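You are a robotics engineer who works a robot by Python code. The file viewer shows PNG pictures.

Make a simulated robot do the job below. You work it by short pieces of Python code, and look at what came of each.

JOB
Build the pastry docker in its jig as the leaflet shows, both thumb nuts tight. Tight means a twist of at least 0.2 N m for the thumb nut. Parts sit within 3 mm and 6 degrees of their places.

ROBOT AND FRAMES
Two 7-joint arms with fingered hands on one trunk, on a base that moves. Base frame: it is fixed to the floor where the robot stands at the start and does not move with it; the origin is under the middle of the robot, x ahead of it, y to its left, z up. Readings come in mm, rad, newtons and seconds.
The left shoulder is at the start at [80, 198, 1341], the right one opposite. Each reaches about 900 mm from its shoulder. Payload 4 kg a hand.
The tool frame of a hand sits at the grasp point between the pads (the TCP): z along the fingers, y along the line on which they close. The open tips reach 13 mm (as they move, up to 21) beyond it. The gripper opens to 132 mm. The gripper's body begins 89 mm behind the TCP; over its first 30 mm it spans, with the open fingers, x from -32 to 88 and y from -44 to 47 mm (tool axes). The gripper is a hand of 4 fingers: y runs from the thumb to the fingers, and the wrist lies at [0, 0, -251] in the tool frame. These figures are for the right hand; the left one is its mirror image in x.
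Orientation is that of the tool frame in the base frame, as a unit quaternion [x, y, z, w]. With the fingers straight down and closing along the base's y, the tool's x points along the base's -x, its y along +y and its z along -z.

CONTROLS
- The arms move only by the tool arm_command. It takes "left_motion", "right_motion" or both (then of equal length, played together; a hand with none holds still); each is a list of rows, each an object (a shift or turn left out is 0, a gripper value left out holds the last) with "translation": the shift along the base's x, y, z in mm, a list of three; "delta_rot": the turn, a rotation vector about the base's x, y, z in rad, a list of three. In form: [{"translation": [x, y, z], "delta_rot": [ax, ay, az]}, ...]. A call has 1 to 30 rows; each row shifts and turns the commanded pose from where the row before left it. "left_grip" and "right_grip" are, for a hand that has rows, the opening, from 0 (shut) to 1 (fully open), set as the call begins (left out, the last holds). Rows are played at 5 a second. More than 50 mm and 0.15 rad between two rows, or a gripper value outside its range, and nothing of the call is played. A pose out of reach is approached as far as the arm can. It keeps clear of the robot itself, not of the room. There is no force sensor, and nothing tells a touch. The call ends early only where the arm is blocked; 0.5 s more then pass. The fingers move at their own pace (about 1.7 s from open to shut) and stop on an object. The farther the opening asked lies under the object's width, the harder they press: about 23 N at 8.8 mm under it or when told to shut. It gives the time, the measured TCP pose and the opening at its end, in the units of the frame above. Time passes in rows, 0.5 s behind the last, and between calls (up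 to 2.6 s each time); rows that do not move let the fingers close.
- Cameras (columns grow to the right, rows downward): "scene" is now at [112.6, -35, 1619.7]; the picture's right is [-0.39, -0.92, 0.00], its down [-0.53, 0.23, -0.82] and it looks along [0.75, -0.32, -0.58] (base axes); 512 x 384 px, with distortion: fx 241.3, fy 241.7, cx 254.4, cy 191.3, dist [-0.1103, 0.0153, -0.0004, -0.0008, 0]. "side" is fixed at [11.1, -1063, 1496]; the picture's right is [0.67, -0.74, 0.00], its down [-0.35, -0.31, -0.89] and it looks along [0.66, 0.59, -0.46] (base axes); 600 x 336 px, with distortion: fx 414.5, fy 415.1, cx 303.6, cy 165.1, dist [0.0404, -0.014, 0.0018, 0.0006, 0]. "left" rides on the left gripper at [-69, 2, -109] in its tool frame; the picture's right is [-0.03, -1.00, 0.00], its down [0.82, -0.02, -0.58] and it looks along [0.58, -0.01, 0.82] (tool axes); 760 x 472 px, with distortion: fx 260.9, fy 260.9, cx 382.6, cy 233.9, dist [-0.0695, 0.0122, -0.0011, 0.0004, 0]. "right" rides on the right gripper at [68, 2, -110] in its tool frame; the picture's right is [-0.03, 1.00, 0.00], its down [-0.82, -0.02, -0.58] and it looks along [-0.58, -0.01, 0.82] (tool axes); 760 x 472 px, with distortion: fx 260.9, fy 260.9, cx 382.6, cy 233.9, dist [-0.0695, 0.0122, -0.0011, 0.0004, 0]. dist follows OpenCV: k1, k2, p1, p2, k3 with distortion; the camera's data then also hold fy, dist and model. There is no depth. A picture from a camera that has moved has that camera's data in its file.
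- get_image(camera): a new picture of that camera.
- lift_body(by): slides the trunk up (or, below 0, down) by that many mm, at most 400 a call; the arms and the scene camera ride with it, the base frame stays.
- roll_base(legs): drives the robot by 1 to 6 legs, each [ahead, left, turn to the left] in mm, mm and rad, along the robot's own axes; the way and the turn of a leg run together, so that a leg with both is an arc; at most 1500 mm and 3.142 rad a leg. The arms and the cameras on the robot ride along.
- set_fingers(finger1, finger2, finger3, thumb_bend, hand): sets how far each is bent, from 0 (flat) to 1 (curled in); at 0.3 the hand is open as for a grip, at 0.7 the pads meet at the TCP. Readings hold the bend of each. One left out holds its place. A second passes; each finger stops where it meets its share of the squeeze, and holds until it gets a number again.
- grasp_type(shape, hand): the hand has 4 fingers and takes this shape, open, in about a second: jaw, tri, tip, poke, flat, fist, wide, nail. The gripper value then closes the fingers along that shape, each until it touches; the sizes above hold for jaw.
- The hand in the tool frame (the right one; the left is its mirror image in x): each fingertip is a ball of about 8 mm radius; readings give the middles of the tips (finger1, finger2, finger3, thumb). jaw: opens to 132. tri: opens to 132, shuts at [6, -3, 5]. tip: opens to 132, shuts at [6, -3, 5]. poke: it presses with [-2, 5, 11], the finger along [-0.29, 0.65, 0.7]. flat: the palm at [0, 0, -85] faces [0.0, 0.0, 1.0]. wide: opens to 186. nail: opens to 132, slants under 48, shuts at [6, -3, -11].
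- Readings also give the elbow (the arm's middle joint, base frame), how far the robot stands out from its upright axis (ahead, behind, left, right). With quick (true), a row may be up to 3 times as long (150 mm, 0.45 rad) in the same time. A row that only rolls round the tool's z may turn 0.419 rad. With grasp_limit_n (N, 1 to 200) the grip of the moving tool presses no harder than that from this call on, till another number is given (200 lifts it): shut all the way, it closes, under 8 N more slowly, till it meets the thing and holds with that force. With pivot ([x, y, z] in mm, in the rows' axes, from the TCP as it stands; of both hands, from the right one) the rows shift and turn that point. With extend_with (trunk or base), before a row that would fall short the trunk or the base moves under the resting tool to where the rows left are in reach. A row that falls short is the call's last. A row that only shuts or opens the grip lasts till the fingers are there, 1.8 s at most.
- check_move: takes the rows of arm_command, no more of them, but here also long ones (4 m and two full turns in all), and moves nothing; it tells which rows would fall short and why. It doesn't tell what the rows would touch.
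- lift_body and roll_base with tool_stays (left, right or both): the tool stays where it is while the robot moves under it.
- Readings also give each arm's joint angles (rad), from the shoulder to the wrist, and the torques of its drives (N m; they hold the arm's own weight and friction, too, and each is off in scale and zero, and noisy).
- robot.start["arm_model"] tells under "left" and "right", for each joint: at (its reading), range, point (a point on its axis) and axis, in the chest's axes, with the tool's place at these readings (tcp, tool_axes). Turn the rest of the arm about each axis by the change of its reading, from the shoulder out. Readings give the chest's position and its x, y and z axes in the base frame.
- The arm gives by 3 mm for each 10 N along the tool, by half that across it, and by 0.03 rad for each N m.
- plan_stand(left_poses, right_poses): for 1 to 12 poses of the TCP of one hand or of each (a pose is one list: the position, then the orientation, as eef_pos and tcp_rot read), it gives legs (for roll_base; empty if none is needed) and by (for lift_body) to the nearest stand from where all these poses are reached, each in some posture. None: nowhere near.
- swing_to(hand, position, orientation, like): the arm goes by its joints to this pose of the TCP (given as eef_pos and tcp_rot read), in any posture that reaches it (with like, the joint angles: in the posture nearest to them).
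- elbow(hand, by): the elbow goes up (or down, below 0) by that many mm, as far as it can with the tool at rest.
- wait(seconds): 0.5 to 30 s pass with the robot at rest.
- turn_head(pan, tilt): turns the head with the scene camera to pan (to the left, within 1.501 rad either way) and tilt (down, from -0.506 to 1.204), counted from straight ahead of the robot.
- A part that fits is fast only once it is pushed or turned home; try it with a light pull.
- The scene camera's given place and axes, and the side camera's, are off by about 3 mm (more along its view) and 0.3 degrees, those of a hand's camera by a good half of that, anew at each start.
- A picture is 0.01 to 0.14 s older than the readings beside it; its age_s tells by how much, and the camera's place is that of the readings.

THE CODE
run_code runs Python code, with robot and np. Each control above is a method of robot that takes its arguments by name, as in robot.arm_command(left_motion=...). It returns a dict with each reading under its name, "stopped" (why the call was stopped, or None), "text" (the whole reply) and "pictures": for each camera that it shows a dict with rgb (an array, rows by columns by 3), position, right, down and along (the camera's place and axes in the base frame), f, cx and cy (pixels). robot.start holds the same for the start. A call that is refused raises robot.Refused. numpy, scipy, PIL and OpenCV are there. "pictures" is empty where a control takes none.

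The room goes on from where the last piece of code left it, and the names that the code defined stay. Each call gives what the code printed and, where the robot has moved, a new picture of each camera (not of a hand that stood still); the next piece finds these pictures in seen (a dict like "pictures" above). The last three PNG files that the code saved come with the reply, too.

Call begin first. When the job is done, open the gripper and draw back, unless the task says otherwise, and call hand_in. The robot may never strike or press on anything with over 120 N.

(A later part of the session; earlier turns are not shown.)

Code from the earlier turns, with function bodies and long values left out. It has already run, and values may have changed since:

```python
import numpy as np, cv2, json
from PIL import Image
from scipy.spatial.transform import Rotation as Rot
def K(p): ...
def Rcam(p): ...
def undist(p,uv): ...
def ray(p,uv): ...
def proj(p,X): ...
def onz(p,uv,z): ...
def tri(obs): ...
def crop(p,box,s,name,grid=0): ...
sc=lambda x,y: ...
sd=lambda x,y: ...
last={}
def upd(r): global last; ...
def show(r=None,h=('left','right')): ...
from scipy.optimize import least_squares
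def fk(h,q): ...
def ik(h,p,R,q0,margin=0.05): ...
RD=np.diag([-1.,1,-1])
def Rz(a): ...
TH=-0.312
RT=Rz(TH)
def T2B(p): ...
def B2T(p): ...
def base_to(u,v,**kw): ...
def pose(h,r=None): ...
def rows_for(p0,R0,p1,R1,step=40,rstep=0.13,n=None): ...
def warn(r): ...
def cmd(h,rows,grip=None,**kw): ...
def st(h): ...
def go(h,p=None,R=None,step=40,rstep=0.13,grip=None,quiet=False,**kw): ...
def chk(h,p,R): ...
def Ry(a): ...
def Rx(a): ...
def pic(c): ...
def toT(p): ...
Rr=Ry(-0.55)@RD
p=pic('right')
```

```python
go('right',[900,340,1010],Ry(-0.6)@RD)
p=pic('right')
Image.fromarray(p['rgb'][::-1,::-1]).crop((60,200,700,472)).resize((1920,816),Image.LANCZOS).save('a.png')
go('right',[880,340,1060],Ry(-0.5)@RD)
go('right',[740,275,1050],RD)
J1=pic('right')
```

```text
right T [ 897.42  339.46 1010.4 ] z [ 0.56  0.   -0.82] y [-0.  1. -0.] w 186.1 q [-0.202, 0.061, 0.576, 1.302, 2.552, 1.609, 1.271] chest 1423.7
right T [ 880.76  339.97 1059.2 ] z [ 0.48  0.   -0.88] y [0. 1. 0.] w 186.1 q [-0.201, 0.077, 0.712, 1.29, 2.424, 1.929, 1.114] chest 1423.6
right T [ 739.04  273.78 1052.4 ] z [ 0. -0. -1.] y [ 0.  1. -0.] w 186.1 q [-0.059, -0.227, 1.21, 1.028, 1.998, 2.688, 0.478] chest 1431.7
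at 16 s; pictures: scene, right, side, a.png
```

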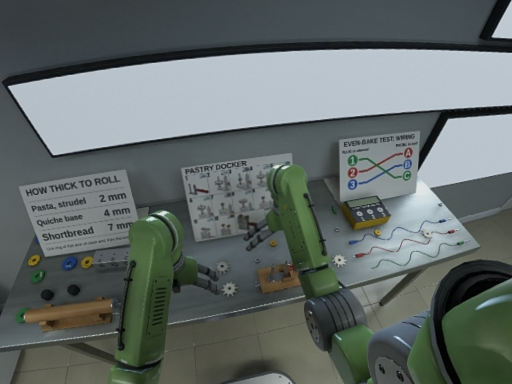

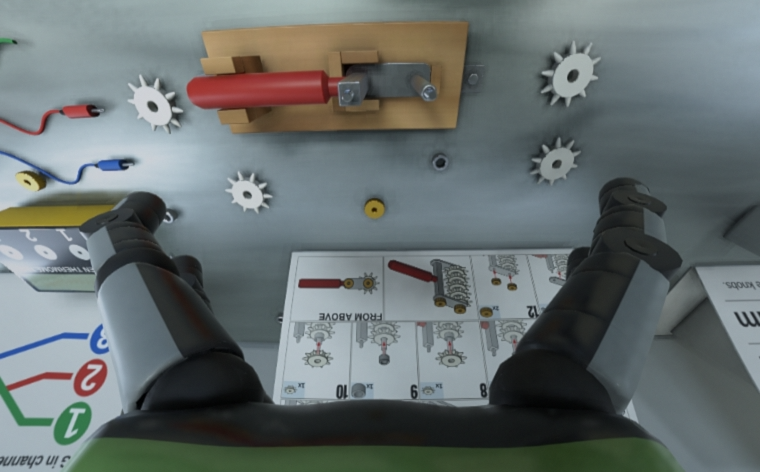

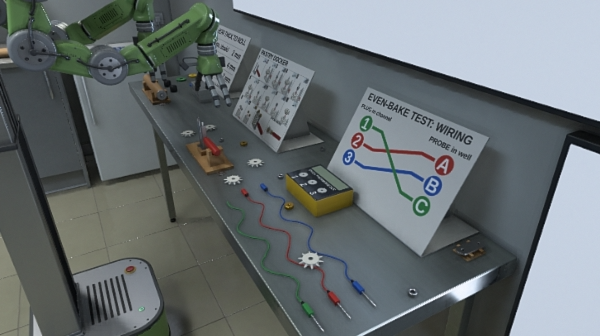

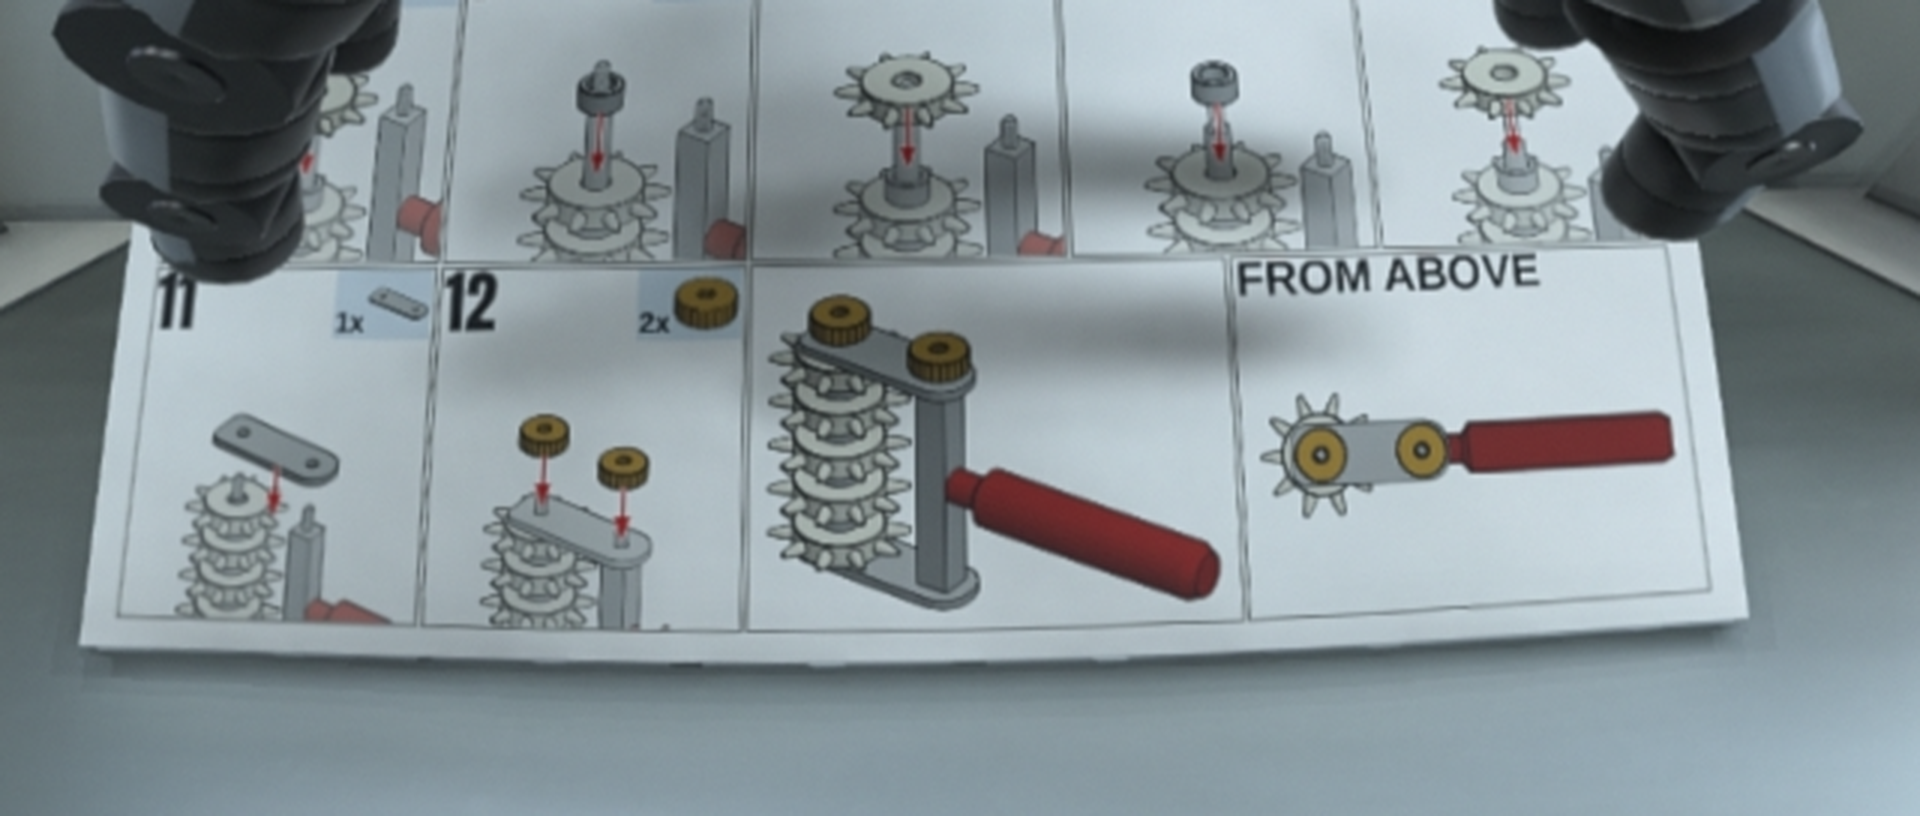

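```python
def snap(h='right'):
    r=robot.get_image(camera=h); p=toT(r['pictures'][h])
    rr=r if (h+'_eef_pos') in r else last
    p['tp'],p['tR']=pose(h,rr); p['tips']=np.array(rr[h+'_fingertips']); p['w']=rr[h+'_grip_width']
    return p
r=robot.get_image(camera='right'); print(r.keys()); print(r['text'])
V=[]
for (u,v,z,a) in [(700,275,1020,0),(690,275,1020,0.9),(690,275,1020,-0.9),(690,275,1020,-1.8)]:
    go('right',[u,v,z],Rz(a)@RD)
    upd(robot.wait(seconds=0.5))
    V.append(snap())
    print(V[-1]['tR'].T@(V[-1]['position']-V[-1]['tp']))
Image.fromarray(np.vstack([np.hstack([V[0]['rgb'],V[1]['rgb']]),np.hstack([V[2]['rgb'],V[3]['rgb']])])).save('a.png')
```

```text
dict_keys(['stopped', 'text', 'taken', 'pictures'])
taken
right T [ 700.6   275.04 1018.7 ] z [-0. -0. -1.] y [-0.  1. -0.] w 186.1 q [-0.061, -0.37, 1.148, 1.208, 2.051, 2.63, 0.531] chest 1431.8
[  69.29    2.62 -110.69]
right T [ 690.38  274.79 1016.7 ] z [-0.01  0.   -1.  ] y [-0.79  0.62  0.01] w 186.1 q [-0.059, -0.494, 1.312, 1.108, 2.159, 2.503, -0.267] chest 1432.6
[  68.63    1.64 -108.78]
right T [ 690.42  275.64 1020.  ] z [-0.01  0.   -1.  ] y [ 0.78  0.62 -0.  ] w 186.1 q [-0.059, -0.422, 1.171, 1.236, 2.044, 2.637, 1.424] chest 1432.6
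[  67.87    1.1  -109.38]
right T [ 690.52  272.73 1020.4 ] z [-0. -0. -1.] y [ 0.97 -0.23 -0.  ] w 186.1 q [-0.056, -0.4, 1.129, 1.272, 2.009, 2.683, 2.286] chest 1432.6
[  70.43    1.67 -108.83]
at 26 s; pictures: scene, right, side, a.png
```

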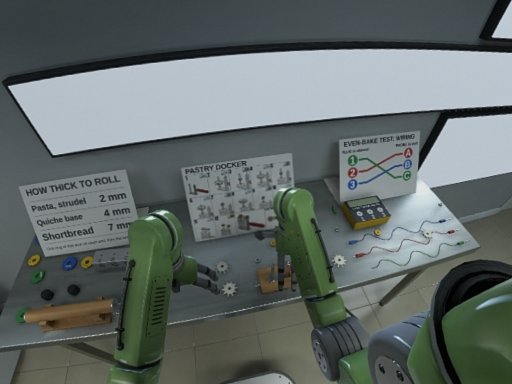

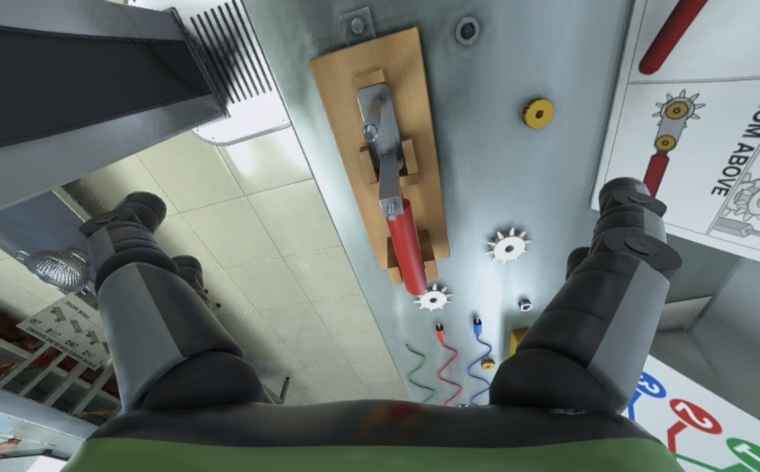

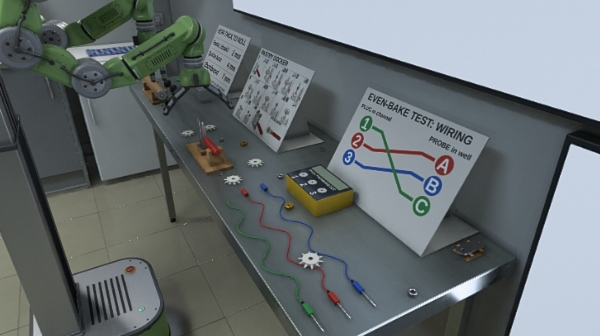

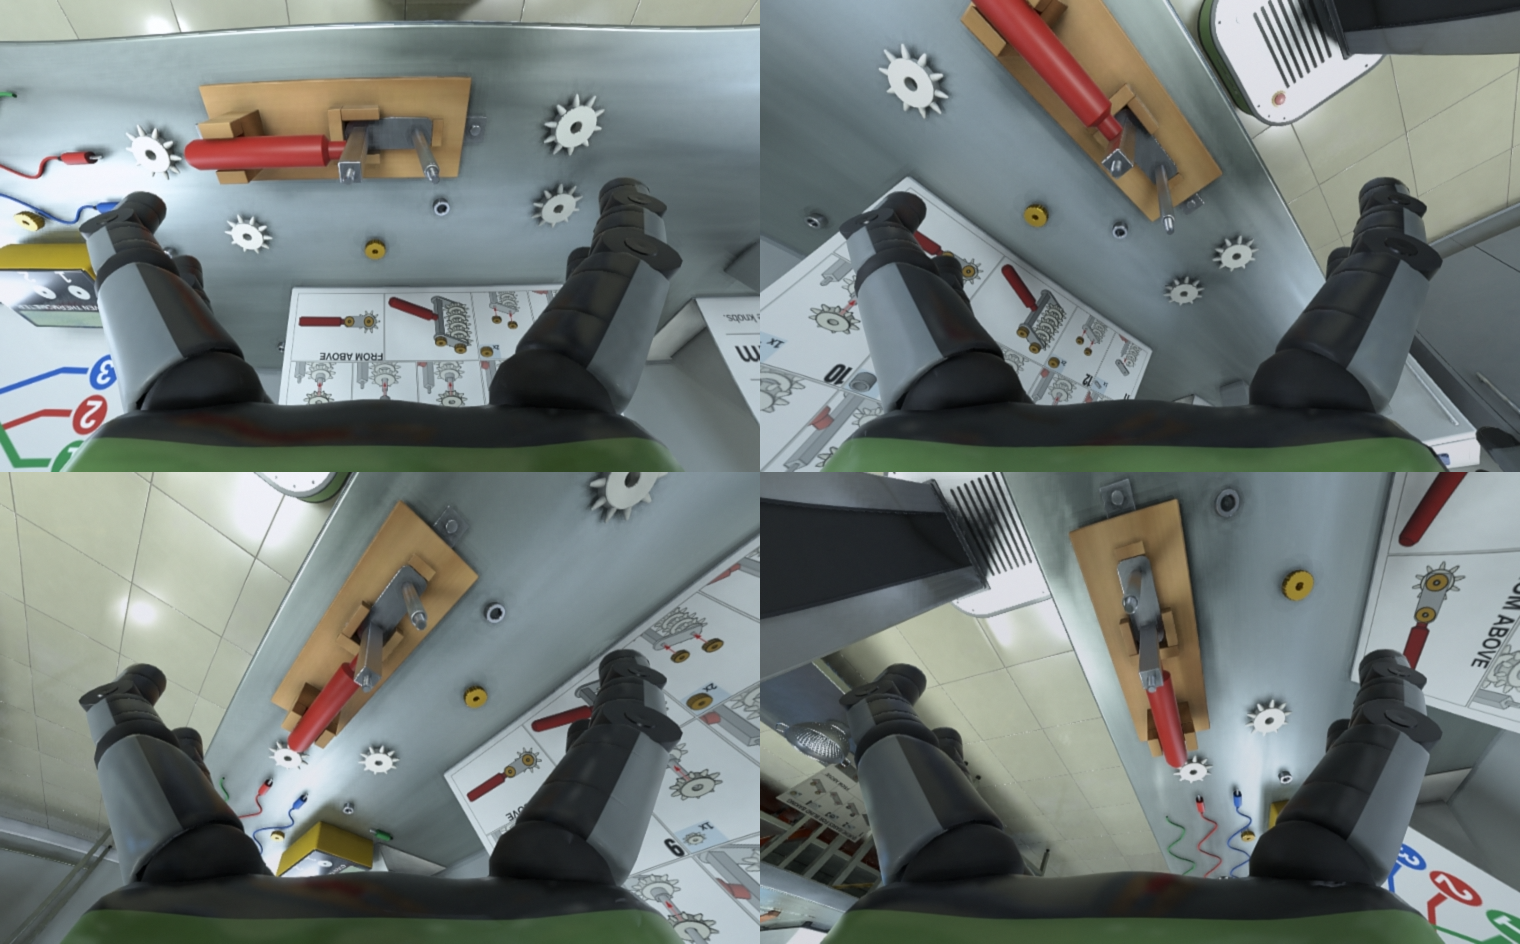

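```python
def ortho(p,c,z,half=20,res=0.1,R=None):
    # picture as seen from above: up=+u, left=+v
    n=int(2*half/res); g=(np.arange(n)-(n-1)/2)*res
    A,B=np.meshgrid(-g,-g)  # A: v offset by column, B: u offset by row
    X=np.stack([B,A,0*A],-1).reshape(-1,3)
    if R is not None: X=X@R.T
    X=X+np.array([c[0],c[1],z])
    uv=projf(p,X).reshape(n,n,2).astype(np.float32)
    return cv2.remap(p['rgb'],uv[...,0],uv[...,1],cv2.INTER_CUBIC)
def projf(p,X):
    Xc=(np.array(X,float).reshape(-1,3)-np.array(p['position']))@Rcam(p).T
    x=Xc[:,0]/Xc[:,2];y=Xc[:,1]/Xc[:,2];k1,k2,p1,p2,k3=p['dist'];r2=x*x+y*y
    f=1+k1*r2+k2*r2*r2+k3*r2**3
    xd=x*f+2*p1*x*y+p2*(r2+2*x*x);yd=y*f+p1*(r2+2*y*y)+2*p2*x*y
    return np.stack([p['f']*xd+p['cx'],p.get('fy',p['f'])*yd+p['cy']],-1)
def gridon(a,c,half,res,g=5,circ=()):
    a=a.copy();n=a.shape[0]
    for u in np.arange(np.ceil((c[0]-half)/g)*g,c[0]+half,g):
        Y=int(round((n-1)/2-(u-c[0])/res)); cv2.line(a,(0,Y),(6,Y),(255,255,0),1); cv2.putText(a,'%d'%u,(7,Y+4),0,.35,(255,255,0),1)
        for v in np.arange(np.ceil((c[1]-half)/g)*g,c[1]+half,g):
            X=int(round((n-1)/2-(v-c[1])/res)); cv2.circle(a,(X,Y),1,(255,0,0),-1)
    for v in np.arange(np.ceil((c[1]-half)/g)*g,c[1]+half,g):
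        X=int(round((n-1)/2-(v-c[1])/res)); cv2.line(a,(X,0),(X,6),(255,255,0),1); cv2.putText(a,'%d'%v,(X-10,17),0,.35,(255,255,0),1)
    for (u,v,r) in circ:
        cv2.circle(a,(int(round(((n-1)/2-(v-c[1])/res)*16)),int(round(((n-1)/2-(u-c[0])/res)*16))),int(r/res*16),(0,255,0),1,cv2.LINE_AA,4)
    return a
def og(p,c,z,half=20,res=0.1,g=5,circ=()): return gridon(ortho(p,c,z,half,res),c,half,res,g,circ)
def save(rows,name='a.png'):
    Image.fromarray(np.vstack([np.hstack(r) for r in rows])).save(name)
print(tri([(V[0],(374.5,250)),(V[1],(275.5,215.5)),(V[2],(475.5,225)),(V[3],(538.5,113))]))
print(tri([(V[0],(247.5,236)),(V[2],(378.5,288)),(V[3],(509,247))]))
print(tri([(V[0],(433,176)),(V[1],(409,228)),(V[2],(420,150)),(V[3],(370,135))]))
print(tri([(V[0],(349,177)),(V[1],(358,166)),(V[2],(365,213)),(V[3],(393,216))]))
save([[og(p,(688,297),995,19,0.1) for p in V],[og(p,(688,245),995,19,0.1) for p in V],[og(p,(826,255),888,19,0.1) for p in V]])
```

```text
(array([835.89, 261.85, 875.45]), [1.09, 0.58, 0.62, 1.06])
(array([812.28, 103.26, 871.41]), [1.74, 1.42, 0.67])
(array([692.82, 306.08, 986.15]), [0.78, 0.78, 0.62, 1.01])
(array([691.67, 254.81, 986.13]), [0.93, 1.12, 0.76, 0.91])
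at 26 s; pictures: a.png
```

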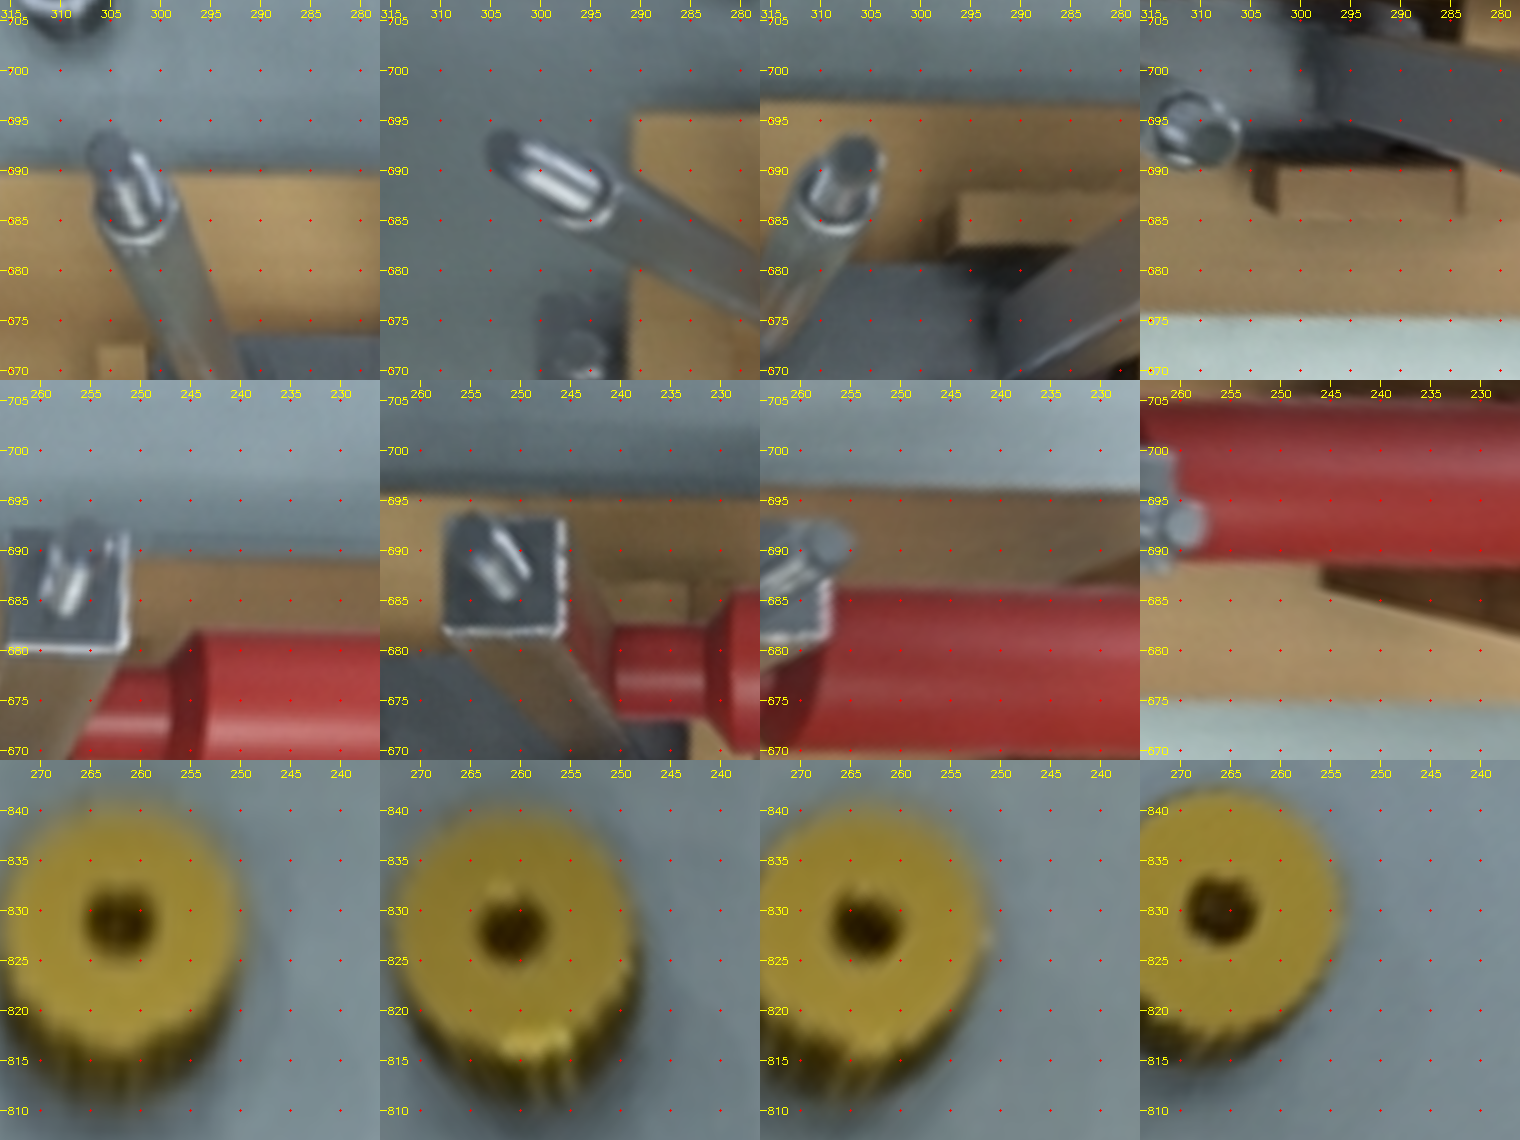

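```python
def snap(h='right'):
    r=robot.get_image(camera=h); p=toT(r['pictures'][h])
    p['tp'],p['tR']=pose(h); p['tips']=np.array(last[h+'_fingertips']); p['w']=last[h+'_grip_width']; p['q']=np.array(last[h+'_joint angles'])
    p['chest']=np.array(last['chest position']); p['chestR']=np.array(last['chest axes'])
    return p
C=[]
for (u,v,z,a,pt) in [(800,275,1030,-2.2,0),(820,300,1020,-1.5,0),(820,300,1020,-0.8,0),(820,300,1020,0,0),(820,300,1020,0.8,0),(820,300,1020,1.5,0),(820,300,1020,2.2,0),(820,300,1020,3.0,0),(820,300,1020,3.0,0.4),(820,300,1020,1.5,0.4),(820,300,1020,0,0.4),(820,360,960,0,0.0),(820,220,960,0,0.0),(820,220,1070,0,0.0),(760,340,1060,0,0.2),(850,330,980,0,0.3)]:
    go('right',[u,v,z],Ry(-pt)@Rz(a)@RD,quiet=True)
    upd(robot.wait(seconds=0.5))
    C.append(snap()); p=C[-1]
    print((u,v,z,a,pt),p['tp'],p['tR'].T@(p['position']-p['tp']),Rot.from_matrix(Rcam(p)@p['tR']).as_rotvec()*1000)
save([[cv2.resize(c['rgb'],(380,236)) for c in C[i:i+4]] for i in range(0,16,4)])
```

```text
(800, 275, 1030, -2.2, 0) [ 798.41  275.06 1029.4 ] [  69.94    2.24 -109.15] [  477.79   489.91 -1540.95]
(820, 300, 1020, -1.5, 0) [ 819.62  299.87 1023.  ] [  68.06    1.37 -108.38] [  477.52   490.13 -1539.8 ]
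(820, 300, 1020, -0.8, 0) [ 820.24  301.86 1016.7 ] [  67.79    1.15 -110.26] [  476.63   487.62 -1541.78]
(820, 300, 1020, 0, 0) [ 822.08  299.09 1021.5 ] [  69.68    2.39 -109.61] [  476.23   490.4  -1542.83]
(820, 300, 1020, 0.8, 0) [ 819.55  299.43 1018.7 ] [  68.22    1.7  -111.  ] [  480.03   492.43 -1541.54]
(820, 300, 1020, 1.5, 0) [ 818.62  301.33 1020.6 ] [  67.88    0.53 -109.31] [  479.01   492.42 -1539.64]
(820, 300, 1020, 2.2, 0) [ 820.63  299.67 1019.6 ] [  67.84    1.02 -109.96] [  476.85   489.68 -1539.62]
(820, 300, 1020, 3.0, 0) [ 821.15  300.99 1020.  ] [  68.87    1.19 -110.5 ] [  476.27   489.13 -1541.6 ]
(820, 300, 1020, 3.0, 0.4) [ 818.58  300.48 1019.8 ] [  67.77    1.74 -110.  ] [  475.85   489.98 -1540.67]
(820, 300, 1020, 1.5, 0.4) [ 819.64  298.19 1020.7 ] [  67.45    1.61 -109.96] [  477.39   490.07 -1541.16]
(820, 300, 1020, 0, 0.4) [ 822.64  300.95 1021.4 ] [  69.63   -0.21 -108.09] [  476.11   490.42 -1542.8 ]
(820, 360, 960, 0, 0.0) [817.43 357.16 955.7 ] [  69.7     4.53 -110.47] [  480.56   491.51 -1538.07]
(820, 220, 960, 0, 0.0) [821.07 221.74 962.8 ] [  68.87    1.97 -110.07] [  479.09   490.63 -1540.54]
(820, 220, 1070, 0, 0.0) [ 820.4   221.21 1071.1 ] [  67.16    2.18 -109.77] [  478.06   489.99 -1540.74]
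(760, 340, 1060, 0, 0.2) [ 761.45  340.16 1059.5 ] [  69.28    1.85 -110.05] [  478.14   490.97 -1542.26]
(850, 330, 980, 0, 0.3) [850.49 329.58 980.  ] [  68.07    1.62 -109.41] [  475.71   493.51 -1539.95]
at 63 s; pictures: scene, right, side, a.png
```

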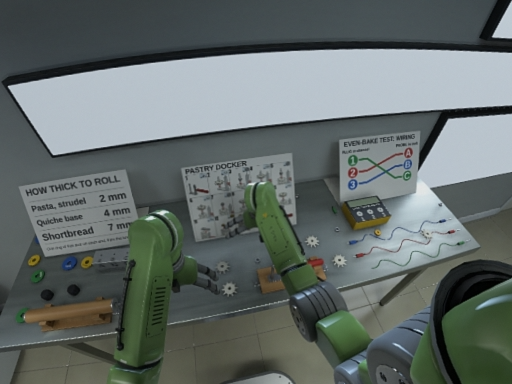

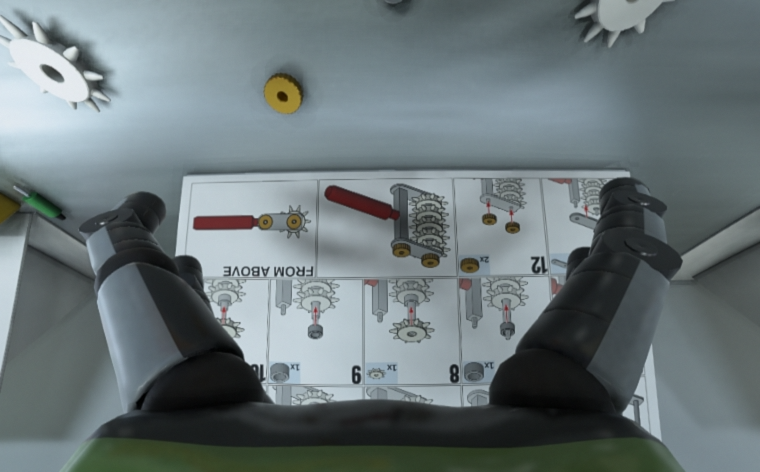

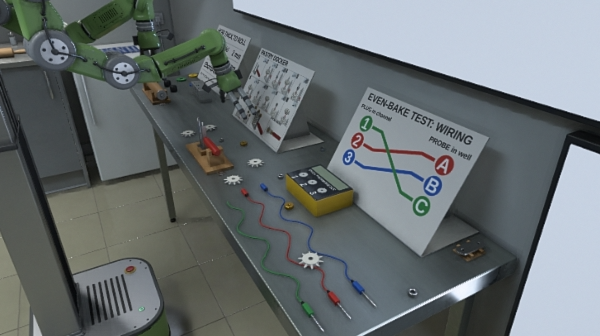

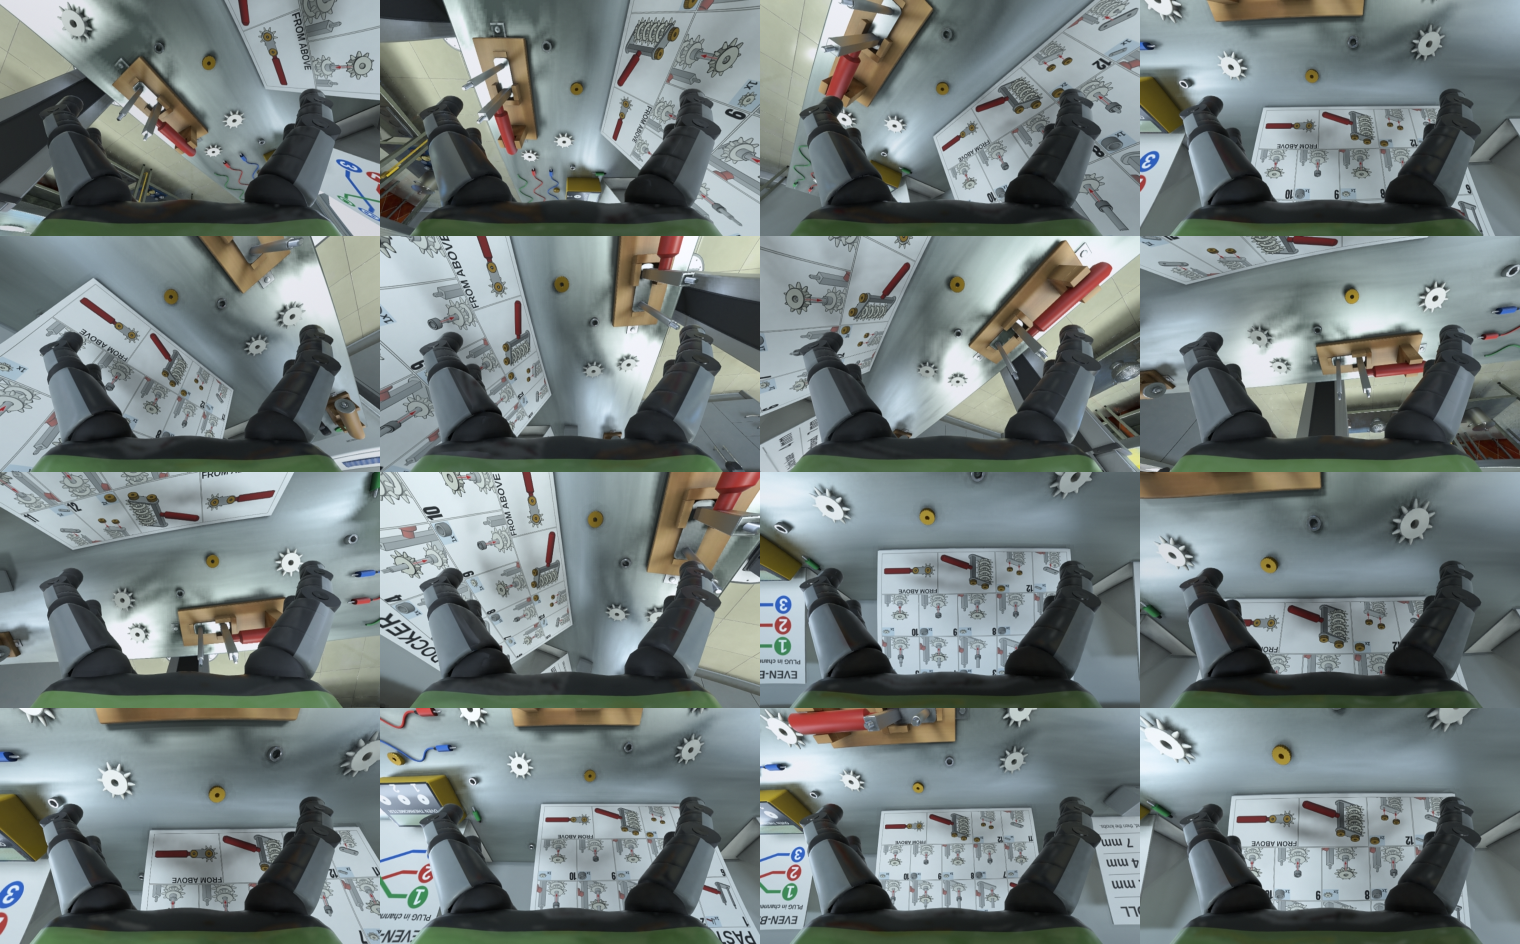

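```python
allv=V+[dict(J1)]+C
HM=np.ones((472,760),np.uint8)
cv2.fillPoly(HM,[np.array([(70,215),(140,183),(175,195),(175,245),(210,255),(225,310),(285,392),(480,392),(490,355),(560,285),(560,245),(592,230),(592,175),(650,175),(692,255),(665,350),(645,410),(710,472),(50,472),(112,410),(85,290)])],0)
O=np.array([903,350,872.]);e1=np.array([0,-1.,0]);e2=np.array([0.5,0,0.866])
res=0.5;gx=np.arange(-215,215,res);gy=np.arange(300,-5,-res)
GX,GY=np.meshgrid(gx,gy);PX=O+GX[...,None]*e1+GY[...,None]*e2
def rect(p):
    Xc=(PX.reshape(-1,3)-p['position'])@Rcam(p).T
    ok=(Xc[:,2]>20)&(np.hypot(Xc[:,0],Xc[:,1])<2.0*Xc[:,2])
    uv=projf(p,PX).reshape(PX.shape[:2]+(2,)).astype(np.float32)
    g=cv2.cvtColor(p['rgb'],cv2.COLOR_RGB2GRAY)
    return cv2.remap(g,uv[...,0],uv[...,1],cv2.INTER_CUBIC),cv2.remap(HM,uv[...,0],uv[...,1],cv2.INTER_NEAREST)*ok.reshape(PX.shape[:2]),uv
RC=[rect(p) for p in allv]
ref=5+10
g0,m0,_=RC[ref]
pts=cv2.goodFeaturesToTrack(cv2.GaussianBlur(g0,(0,0),1.5),120,0.05,22,mask=cv2.erode(m0.astype(np.uint8),np.ones((50,50),np.uint8),borderValue=0),blockSize=11).reshape(-1,2).astype(int)
obs=[];W=18;S_=24
for j,(x,y) in enumerate(pts):
    t=cv2.GaussianBlur(g0,(0,0),1.0)[y-W:y+W+1,x-W:x+W+1]
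    for i,(g,m,uv) in enumerate(RC):
        if min(x,y)<W+S_ or x+W+S_+1>g.shape[1] or y+W+S_+1>g.shape[0]: continue
        cc=cv2.matchTemplate(g[y-W-S_:y+W+S_+1,x-W-S_:x+W+S_+1],t,cv2.TM_CCOEFF_NORMED)
        b,a=np.unravel_index(cc.argmax(),cc.shape)
        if cc[b,a]<0.88 or not(0<a<2*S_ and 0<b<2*S_): continue
        X,Y=x+a-S_,y+b-S_
        if m[Y-W:Y+W+1,X-W:X+W+1].min()==0: continue
        dx=0.5*(cc[b,a-1]-cc[b,a+1])/(cc[b,a-1]-2*cc[b,a]+cc[b,a+1]);dy=0.5*(cc[b-1,a]-cc[b+1,a])/(cc[b-1,a]-2*cc[b,a]+cc[b+1,a])
        P=O+(gx[0]+(X+dx)*res)*e1+(gy[0]-(Y+dy)*res)*e2
        obs.append((i,j,*projf(allv[i],P)[0]))
X0=[PX[y,x] for x,y in pts]
# blob centres: nut hole and wheel holes
def holecen(p,c,z,r=3.5,half=10):
    a=cv2.cvtColor(ortho(p,c,z,half,0.2),cv2.COLOR_RGB2GRAY).astype(np.float32);n=a.shape[0]
    k=int((r+2)/0.2);yy,xx=np.mgrid[-k:k+1,-k:k+1];rr=np.hypot(xx,yy)*0.2
    t=np.clip((rr-r)/0.8+0.5,0,1).astype(np.float32)
    cc=cv2.matchTemplate(a,t,cv2.TM_CCOEFF_NORMED);b,a_=np.unravel_index(cc.argmax(),cc.shape)
    return np.array([c[0]+((n-1)/2-(b+k))*0.2,c[1]+((n-1)/2-(a_+k))*0.2,z]),cc.max()
for c,z,r in [((835,262),877,3.5),((810,104),874,5)]:
    j=len(X0);X0.append(np.array([*c,z],float))
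    for i,p in enumerate(allv):
        uv=projf(p,[*c,z])[0]
        if 15<uv[0]<745 and 15<uv[1]<457 and HM[int(uv[1]),int(uv[0])]:
            P,s=holecen(p,c,z,r,13)
            if s>0.8: obs.append((i,j,*projf(p,P)[0]))
obs=np.array(obs);X0=np.array(X0)
print(len(pts),len(obs),np.bincount(obs[:,0].astype(int)))
```

```text
120 1063 [ 49  35  24  12  68  19  34  66  65  56  45  30  19  39  77 116  29  22  84 107  67]
at 63 s; pictures: none, as the robot has not moved
```

```python
def corr(p,m,d=None):
    # m: mount correction in camera axes (3 mm, 3 mrad); d: per-view the same
    m=np.array(m,float) if d is None else np.array(m)+d
    Rc=Rcam(p);q=dict(p);q['position']=p['position']+Rc.T@m[:3]
    R2=Rot.from_rotvec(m[3:6]*1e-3).as_matrix().T@Rc
    q['right'],q['down'],q['along']=R2;return q
cnt=np.bincount(obs[:,1].astype(int),minlength=len(X0));ob=obs[cnt[obs[:,1].astype(int)]>=4]
js=np.unique(ob[:,1].astype(int));jm={j:k for k,j in enumerate(js)};oj=np.array([jm[int(j)] for j in ob[:,1]]);oi=ob[:,0].astype(int)
nv=len(allv)
def resid(x,sp,sr):
    m=x[:6];D=x[6:6+6*nv].reshape(nv,6);X=x[6+6*nv:].reshape(-1,3);out=np.zeros((len(ob),2))
    for i in range(nv):
        k=oi==i
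        if k.any(): out[k]=projf(corr(allv[i],m,D[i]),X[oj[k]])-ob[k,2:]
    return np.r_[out.ravel()/0.25,(D[:,:3]/sp).ravel(),(D[:,3:]/sr).ravel(),m[:3]/3,m[3:]/5]
x=np.r_[np.zeros(6+6*nv),X0[js].ravel()]
s=least_squares(resid,x,args=(0.5,1.5),loss='soft_l1',f_scale=2,max_nfev=25)
x=s.x;print('mount',x[:6],'rms px',np.median(np.abs(s.fun[:2*len(ob)]))*0.25)
print(x[6:6+6*nv].reshape(nv,6));print(x[6+6*nv:].reshape(-1,3)[-2:])
cov=np.linalg.inv(s.jac.T@s.jac);print(np.sqrt(np.diag(cov))[:6])
```

```text
mount [ 1.75 -1.98  2.89 -1.45 -2.26  1.41] rms px 0.03928398855751425
[[ 0.08 -0.16  0.3   0.48  0.35 -0.12]
 [-0.05  0.59 -0.54 -1.27 -0.38 -1.73]
 [-0.02 -0.13  0.34  1.28  0.14 -0.07]
 [-0.46  0.47  0.25 -1.08 -1.01  0.52]
 [ 0.2   0.26 -0.2  -0.78  0.4   0.44]
 [-0.38  0.5   0.31 -0.96 -0.93  0.86]
 [-0.42 -0.47 -0.24  0.96 -0.52  0.9 ]
 [-0.2   0.04  0.11 -0.08  0.63 -1.28]
 [-0.08  0.06  0.85 -0.21  0.49 -0.33]
 [ 0.6  -0.4   0.36  1.42 -0.11 -0.69]
 [-0.07 -0.45 -0.48  0.77 -0.81  0.05]
 [-0.06 -0.41 -0.54 -0.02  0.28  0.09]
 [-0.47 -0.03  0.48 -1.42  1.13 -0.65]
 [ 0.44 -0.19 -0.45  0.83 -0.45  0.91]
 [-0.63 -0.71 -0.09  0.14 -1.26  0.62]
 [ 1.69 -0.27 -0.62  0.57  1.87 -0.64]
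 [-0.54  0.68  0.9  -0.4  -1.    0.88]
 [ 0.16  0.34  0.4  -0.48  0.03 -1.27]
 [ 0.24 -0.19 -0.41  0.37  0.29  0.9 ]
 [ 0.15  0.4   0.18 -0.55  0.33  0.11]
 [ 0.65  0.08 -0.77  0.27  0.45  0.34]]
[[832.06 262.8  880.3 ]
 [807.66 109.05 878.14]]
[0.2  0.54 0.76 0.52 1.03 1.43]
at 63 s; pictures: none, as the robot has not moved
```

```python
MNT={'right':x[:6].copy(),'left':np.zeros(6)}
DD=x[6:6+6*nv].reshape(nv,6)
AV=[corr(p,MNT['right'],DD[i]) for i,p in enumerate(allv)]
LX=x[6+6*nv:].reshape(-1,3).copy()
_snap=snap
def snap(h='right'): return corr(_snap(h),MNT[h])
sel=[0,1,2,3,4,5,6,12]
save([[og(AV[i],(692,306),990,12,0.0625,g=2) for i in sel[:4]],[og(AV[i],(692,306),990,12,0.0625,g=2) for i in sel[4:]]],'a.png')
save([[og(AV[i],(691,255),990,12,0.0625,g=2) for i in sel[:4]],[og(AV[i],(691,255),990,12,0.0625,g=2) for i in sel[4:]]],'b.png')
save([[og(AV[i],(808,109),878,38,0.2) for i in [0,8,17,13]],[og(AV[i],(832,263),880,19,0.1) for i in [16,17,20,13]],[og(AV[i],(770,330),880,19,0.1) for i in [0,3,16,17]]],'c.png')
```

```text
at 63 s; pictures: a.png, b.png, c.png
```

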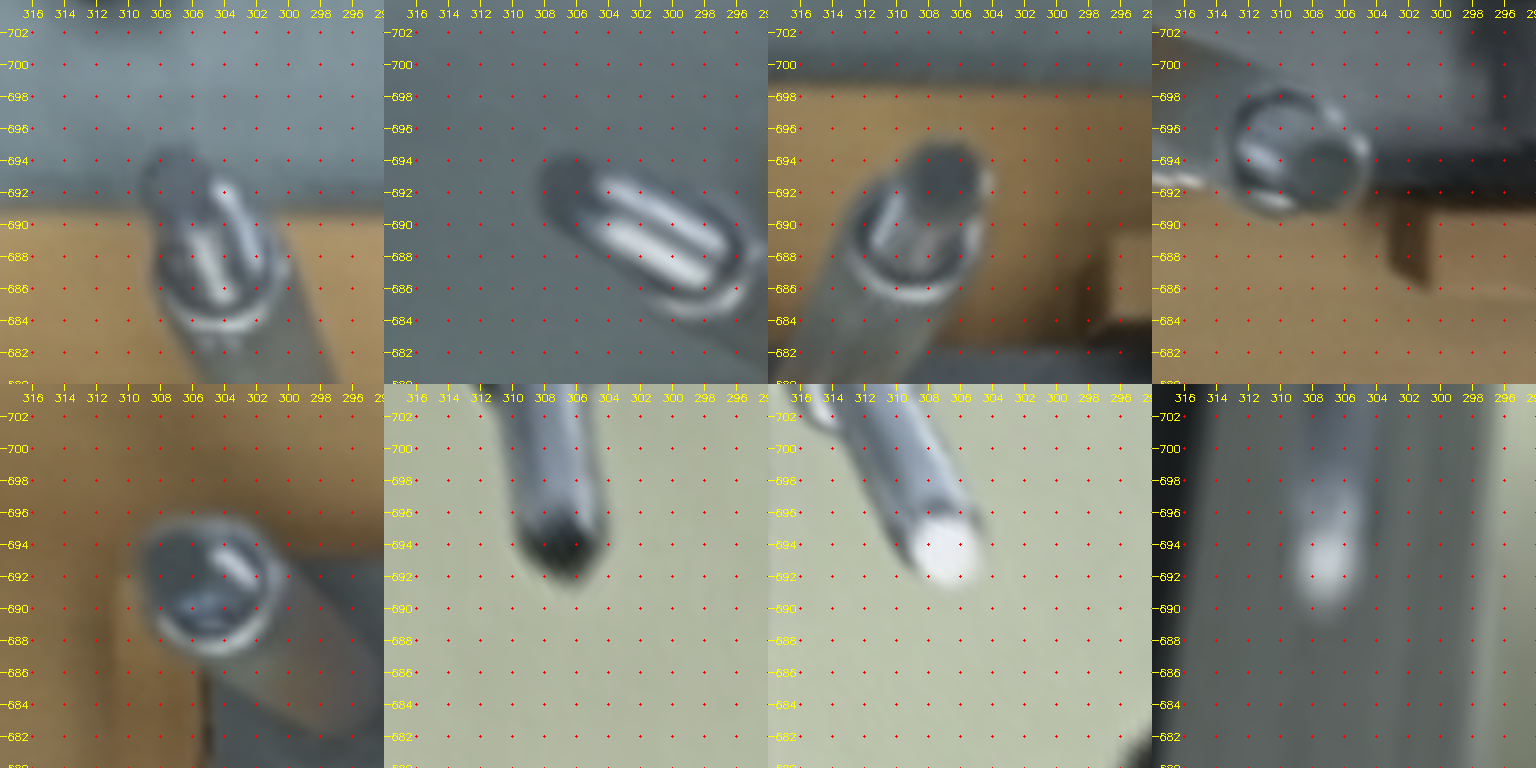

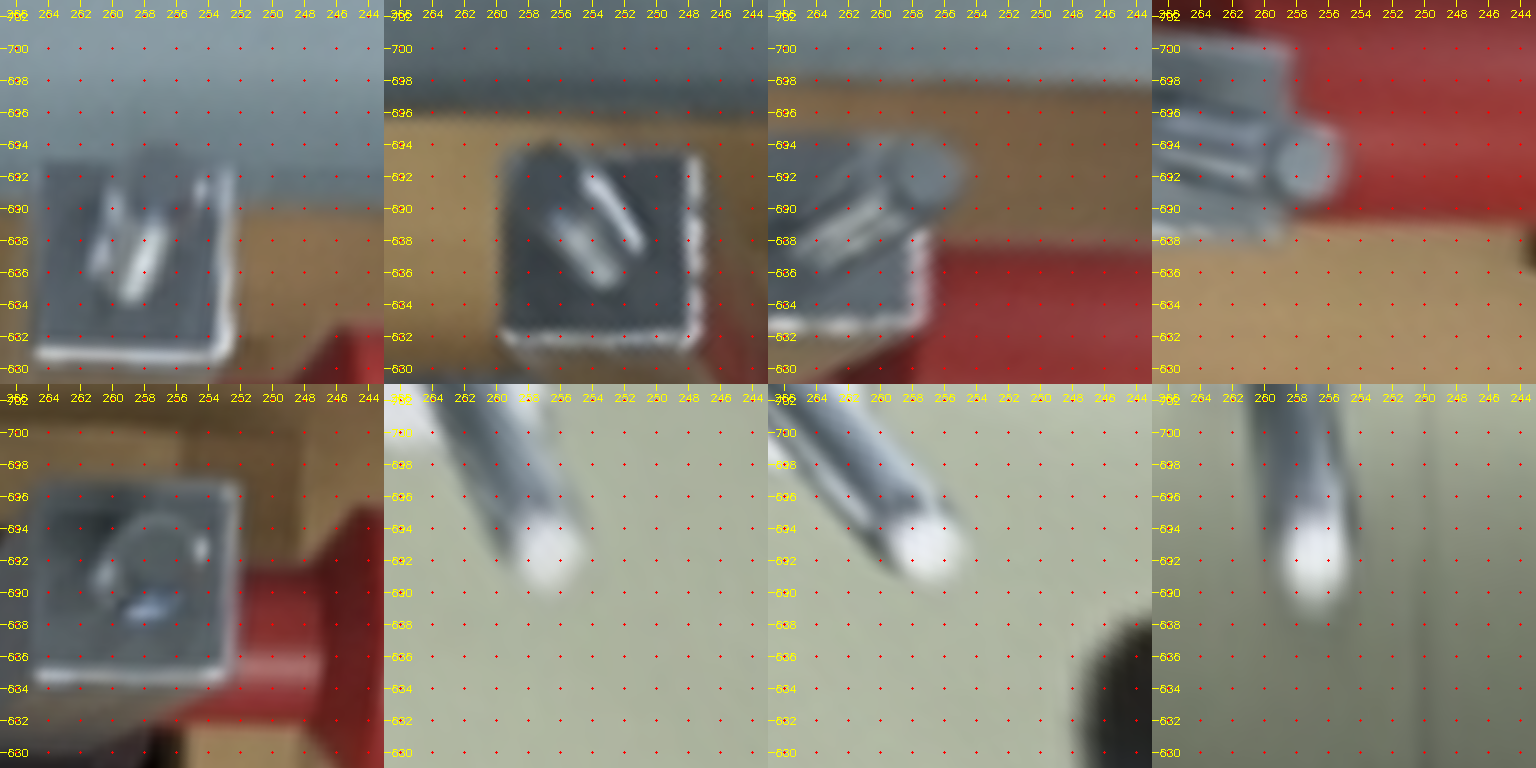

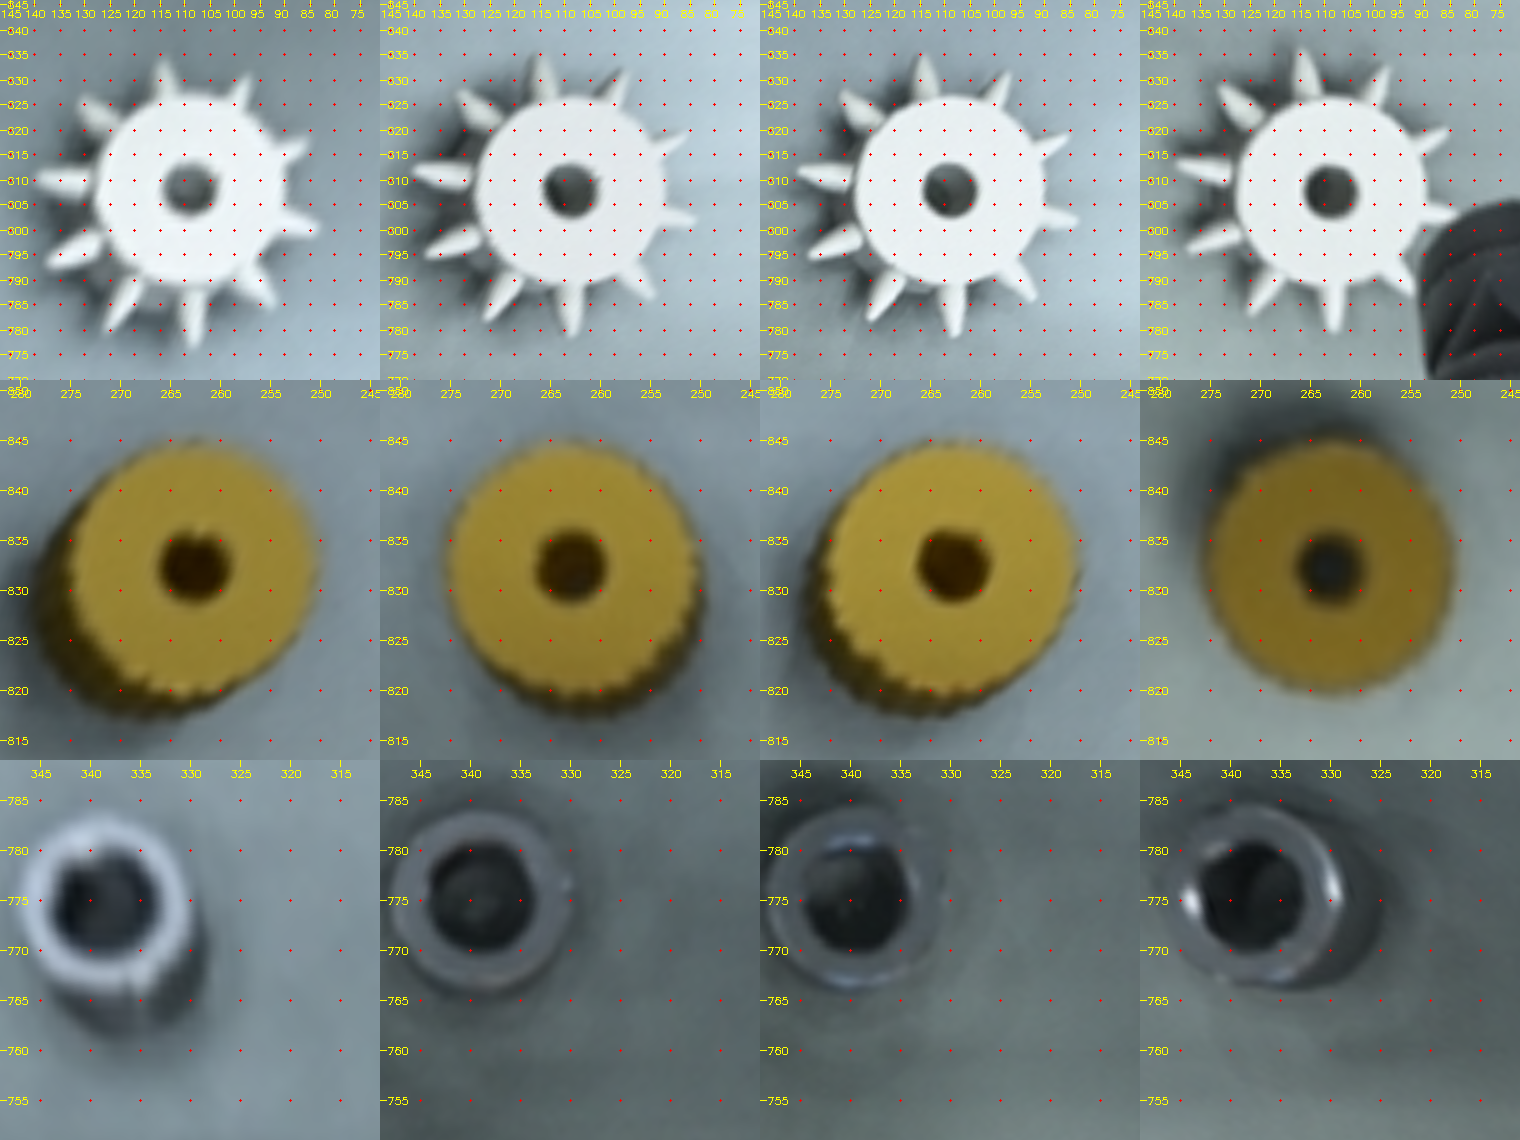

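```python
AX=np.array([693.2,306.8,989.6]);PO=np.array([692.3,256.7,989.6])
go('right',[790,420,980],RD)
ims=[]
def grip(h,g,n=1,**kw):
    return cmd(h,[{'translation':[0,0,0]}]*n,g,**kw)
for sh,gs in [('nail',[0.5,0.36,0.2,0.1]),('tip',[0.36,0.15]),('tri',[0.36,0.15]),('jaw',[0.36])]:
    upd(robot.grasp_type(shape=sh,hand='right'))
    for g in gs:
        grip('right',g)
        print(sh,g,last['right_grip_width'],last['right_fingertips'],last['right_bend'])
        ims.append(snap()['rgb'][90:420,130:630])
save([ims[0:3],ims[3:6],ims[6:9]])
```

```text
right T [789.04 420.09 978.1 ] z [ 0. -0. -1.] y [ 0.  1. -0.] w 186.1 q [-0.353, 0.133, 0.88, 0.761, 2.353, 2.213, 1.127] chest 1429.1
nail 0.5 66.1 [[17.3, 41.4, 1.2], [-17.8, 40.9, 1.1], [-17.5, -41.4, 1.0], [18.1, -41.2, 1.1]] [0.51, 0.51, 0.51, 0.44]
nail 0.36 48.6 [[17.8, 31.8, -11.4], [-17.7, 31.9, -11.3], [-17.9, -32.4, -11.6], [18.6, -32.7, -10.3]] [0.59, 0.59, 0.59, 0.42]
nail 0.2 25.1 [[18.6, 18.8, -11.0], [-17.9, 18.7, -10.5], [-18.4, -19.2, -10.9], [18.0, -21.8, -11.2]] [0.69, 0.69, 0.69, 0.52]
nail 0.1 12.9 [[18.4, 13.8, -10.8], [-18.4, 13.2, -10.8], [-17.8, -13.1, -10.7], [18.1, -14.2, -10.8]] [0.72, 0.72, 0.72, 0.56]
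tip 0.36 45.0 [[18.7, 27.8, 5.0], [-18.0, 27.7, 5.1], [-17.6, -27.4, 4.9], [18.1, -31.0, 5.6]] [0.58, 0.58, 0.58, 0.55]
tip 0.15 14.8 [[18.2, 7.6, 0.9], [-17.8, 8.1, 2.0], [-17.7, -7.8, 2.1], [18.1, -10.6, 2.4]] [0.72, 0.71, 0.71, 0.66]
tri 0.36 47.7 [[18.2, 31.3, 5.3], [-18.0, 31.6, 5.0], [-18.6, -30.7, 5.3], [17.9, -33.7, 5.4]] [0.56, 0.56, 0.56, 0.55]
tri 0.15 21.2 [[18.0, 16.1, 4.9], [-18.1, 16.8, 3.7], [-17.8, -15.4, 5.1], [18.2, -17.2, 3.7]] [0.66, 0.66, 0.65, 0.63]
jaw 0.36 45.6 [[18.1, 31.2, 5.1], [-17.6, 30.3, 5.3], [-18.0, -30.3, 4.9], [18.2, -32.4, 5.6]] [0.56, 0.56, 0.56, 0.56]
at 82 s; pictures: scene, right, side, a.png
```

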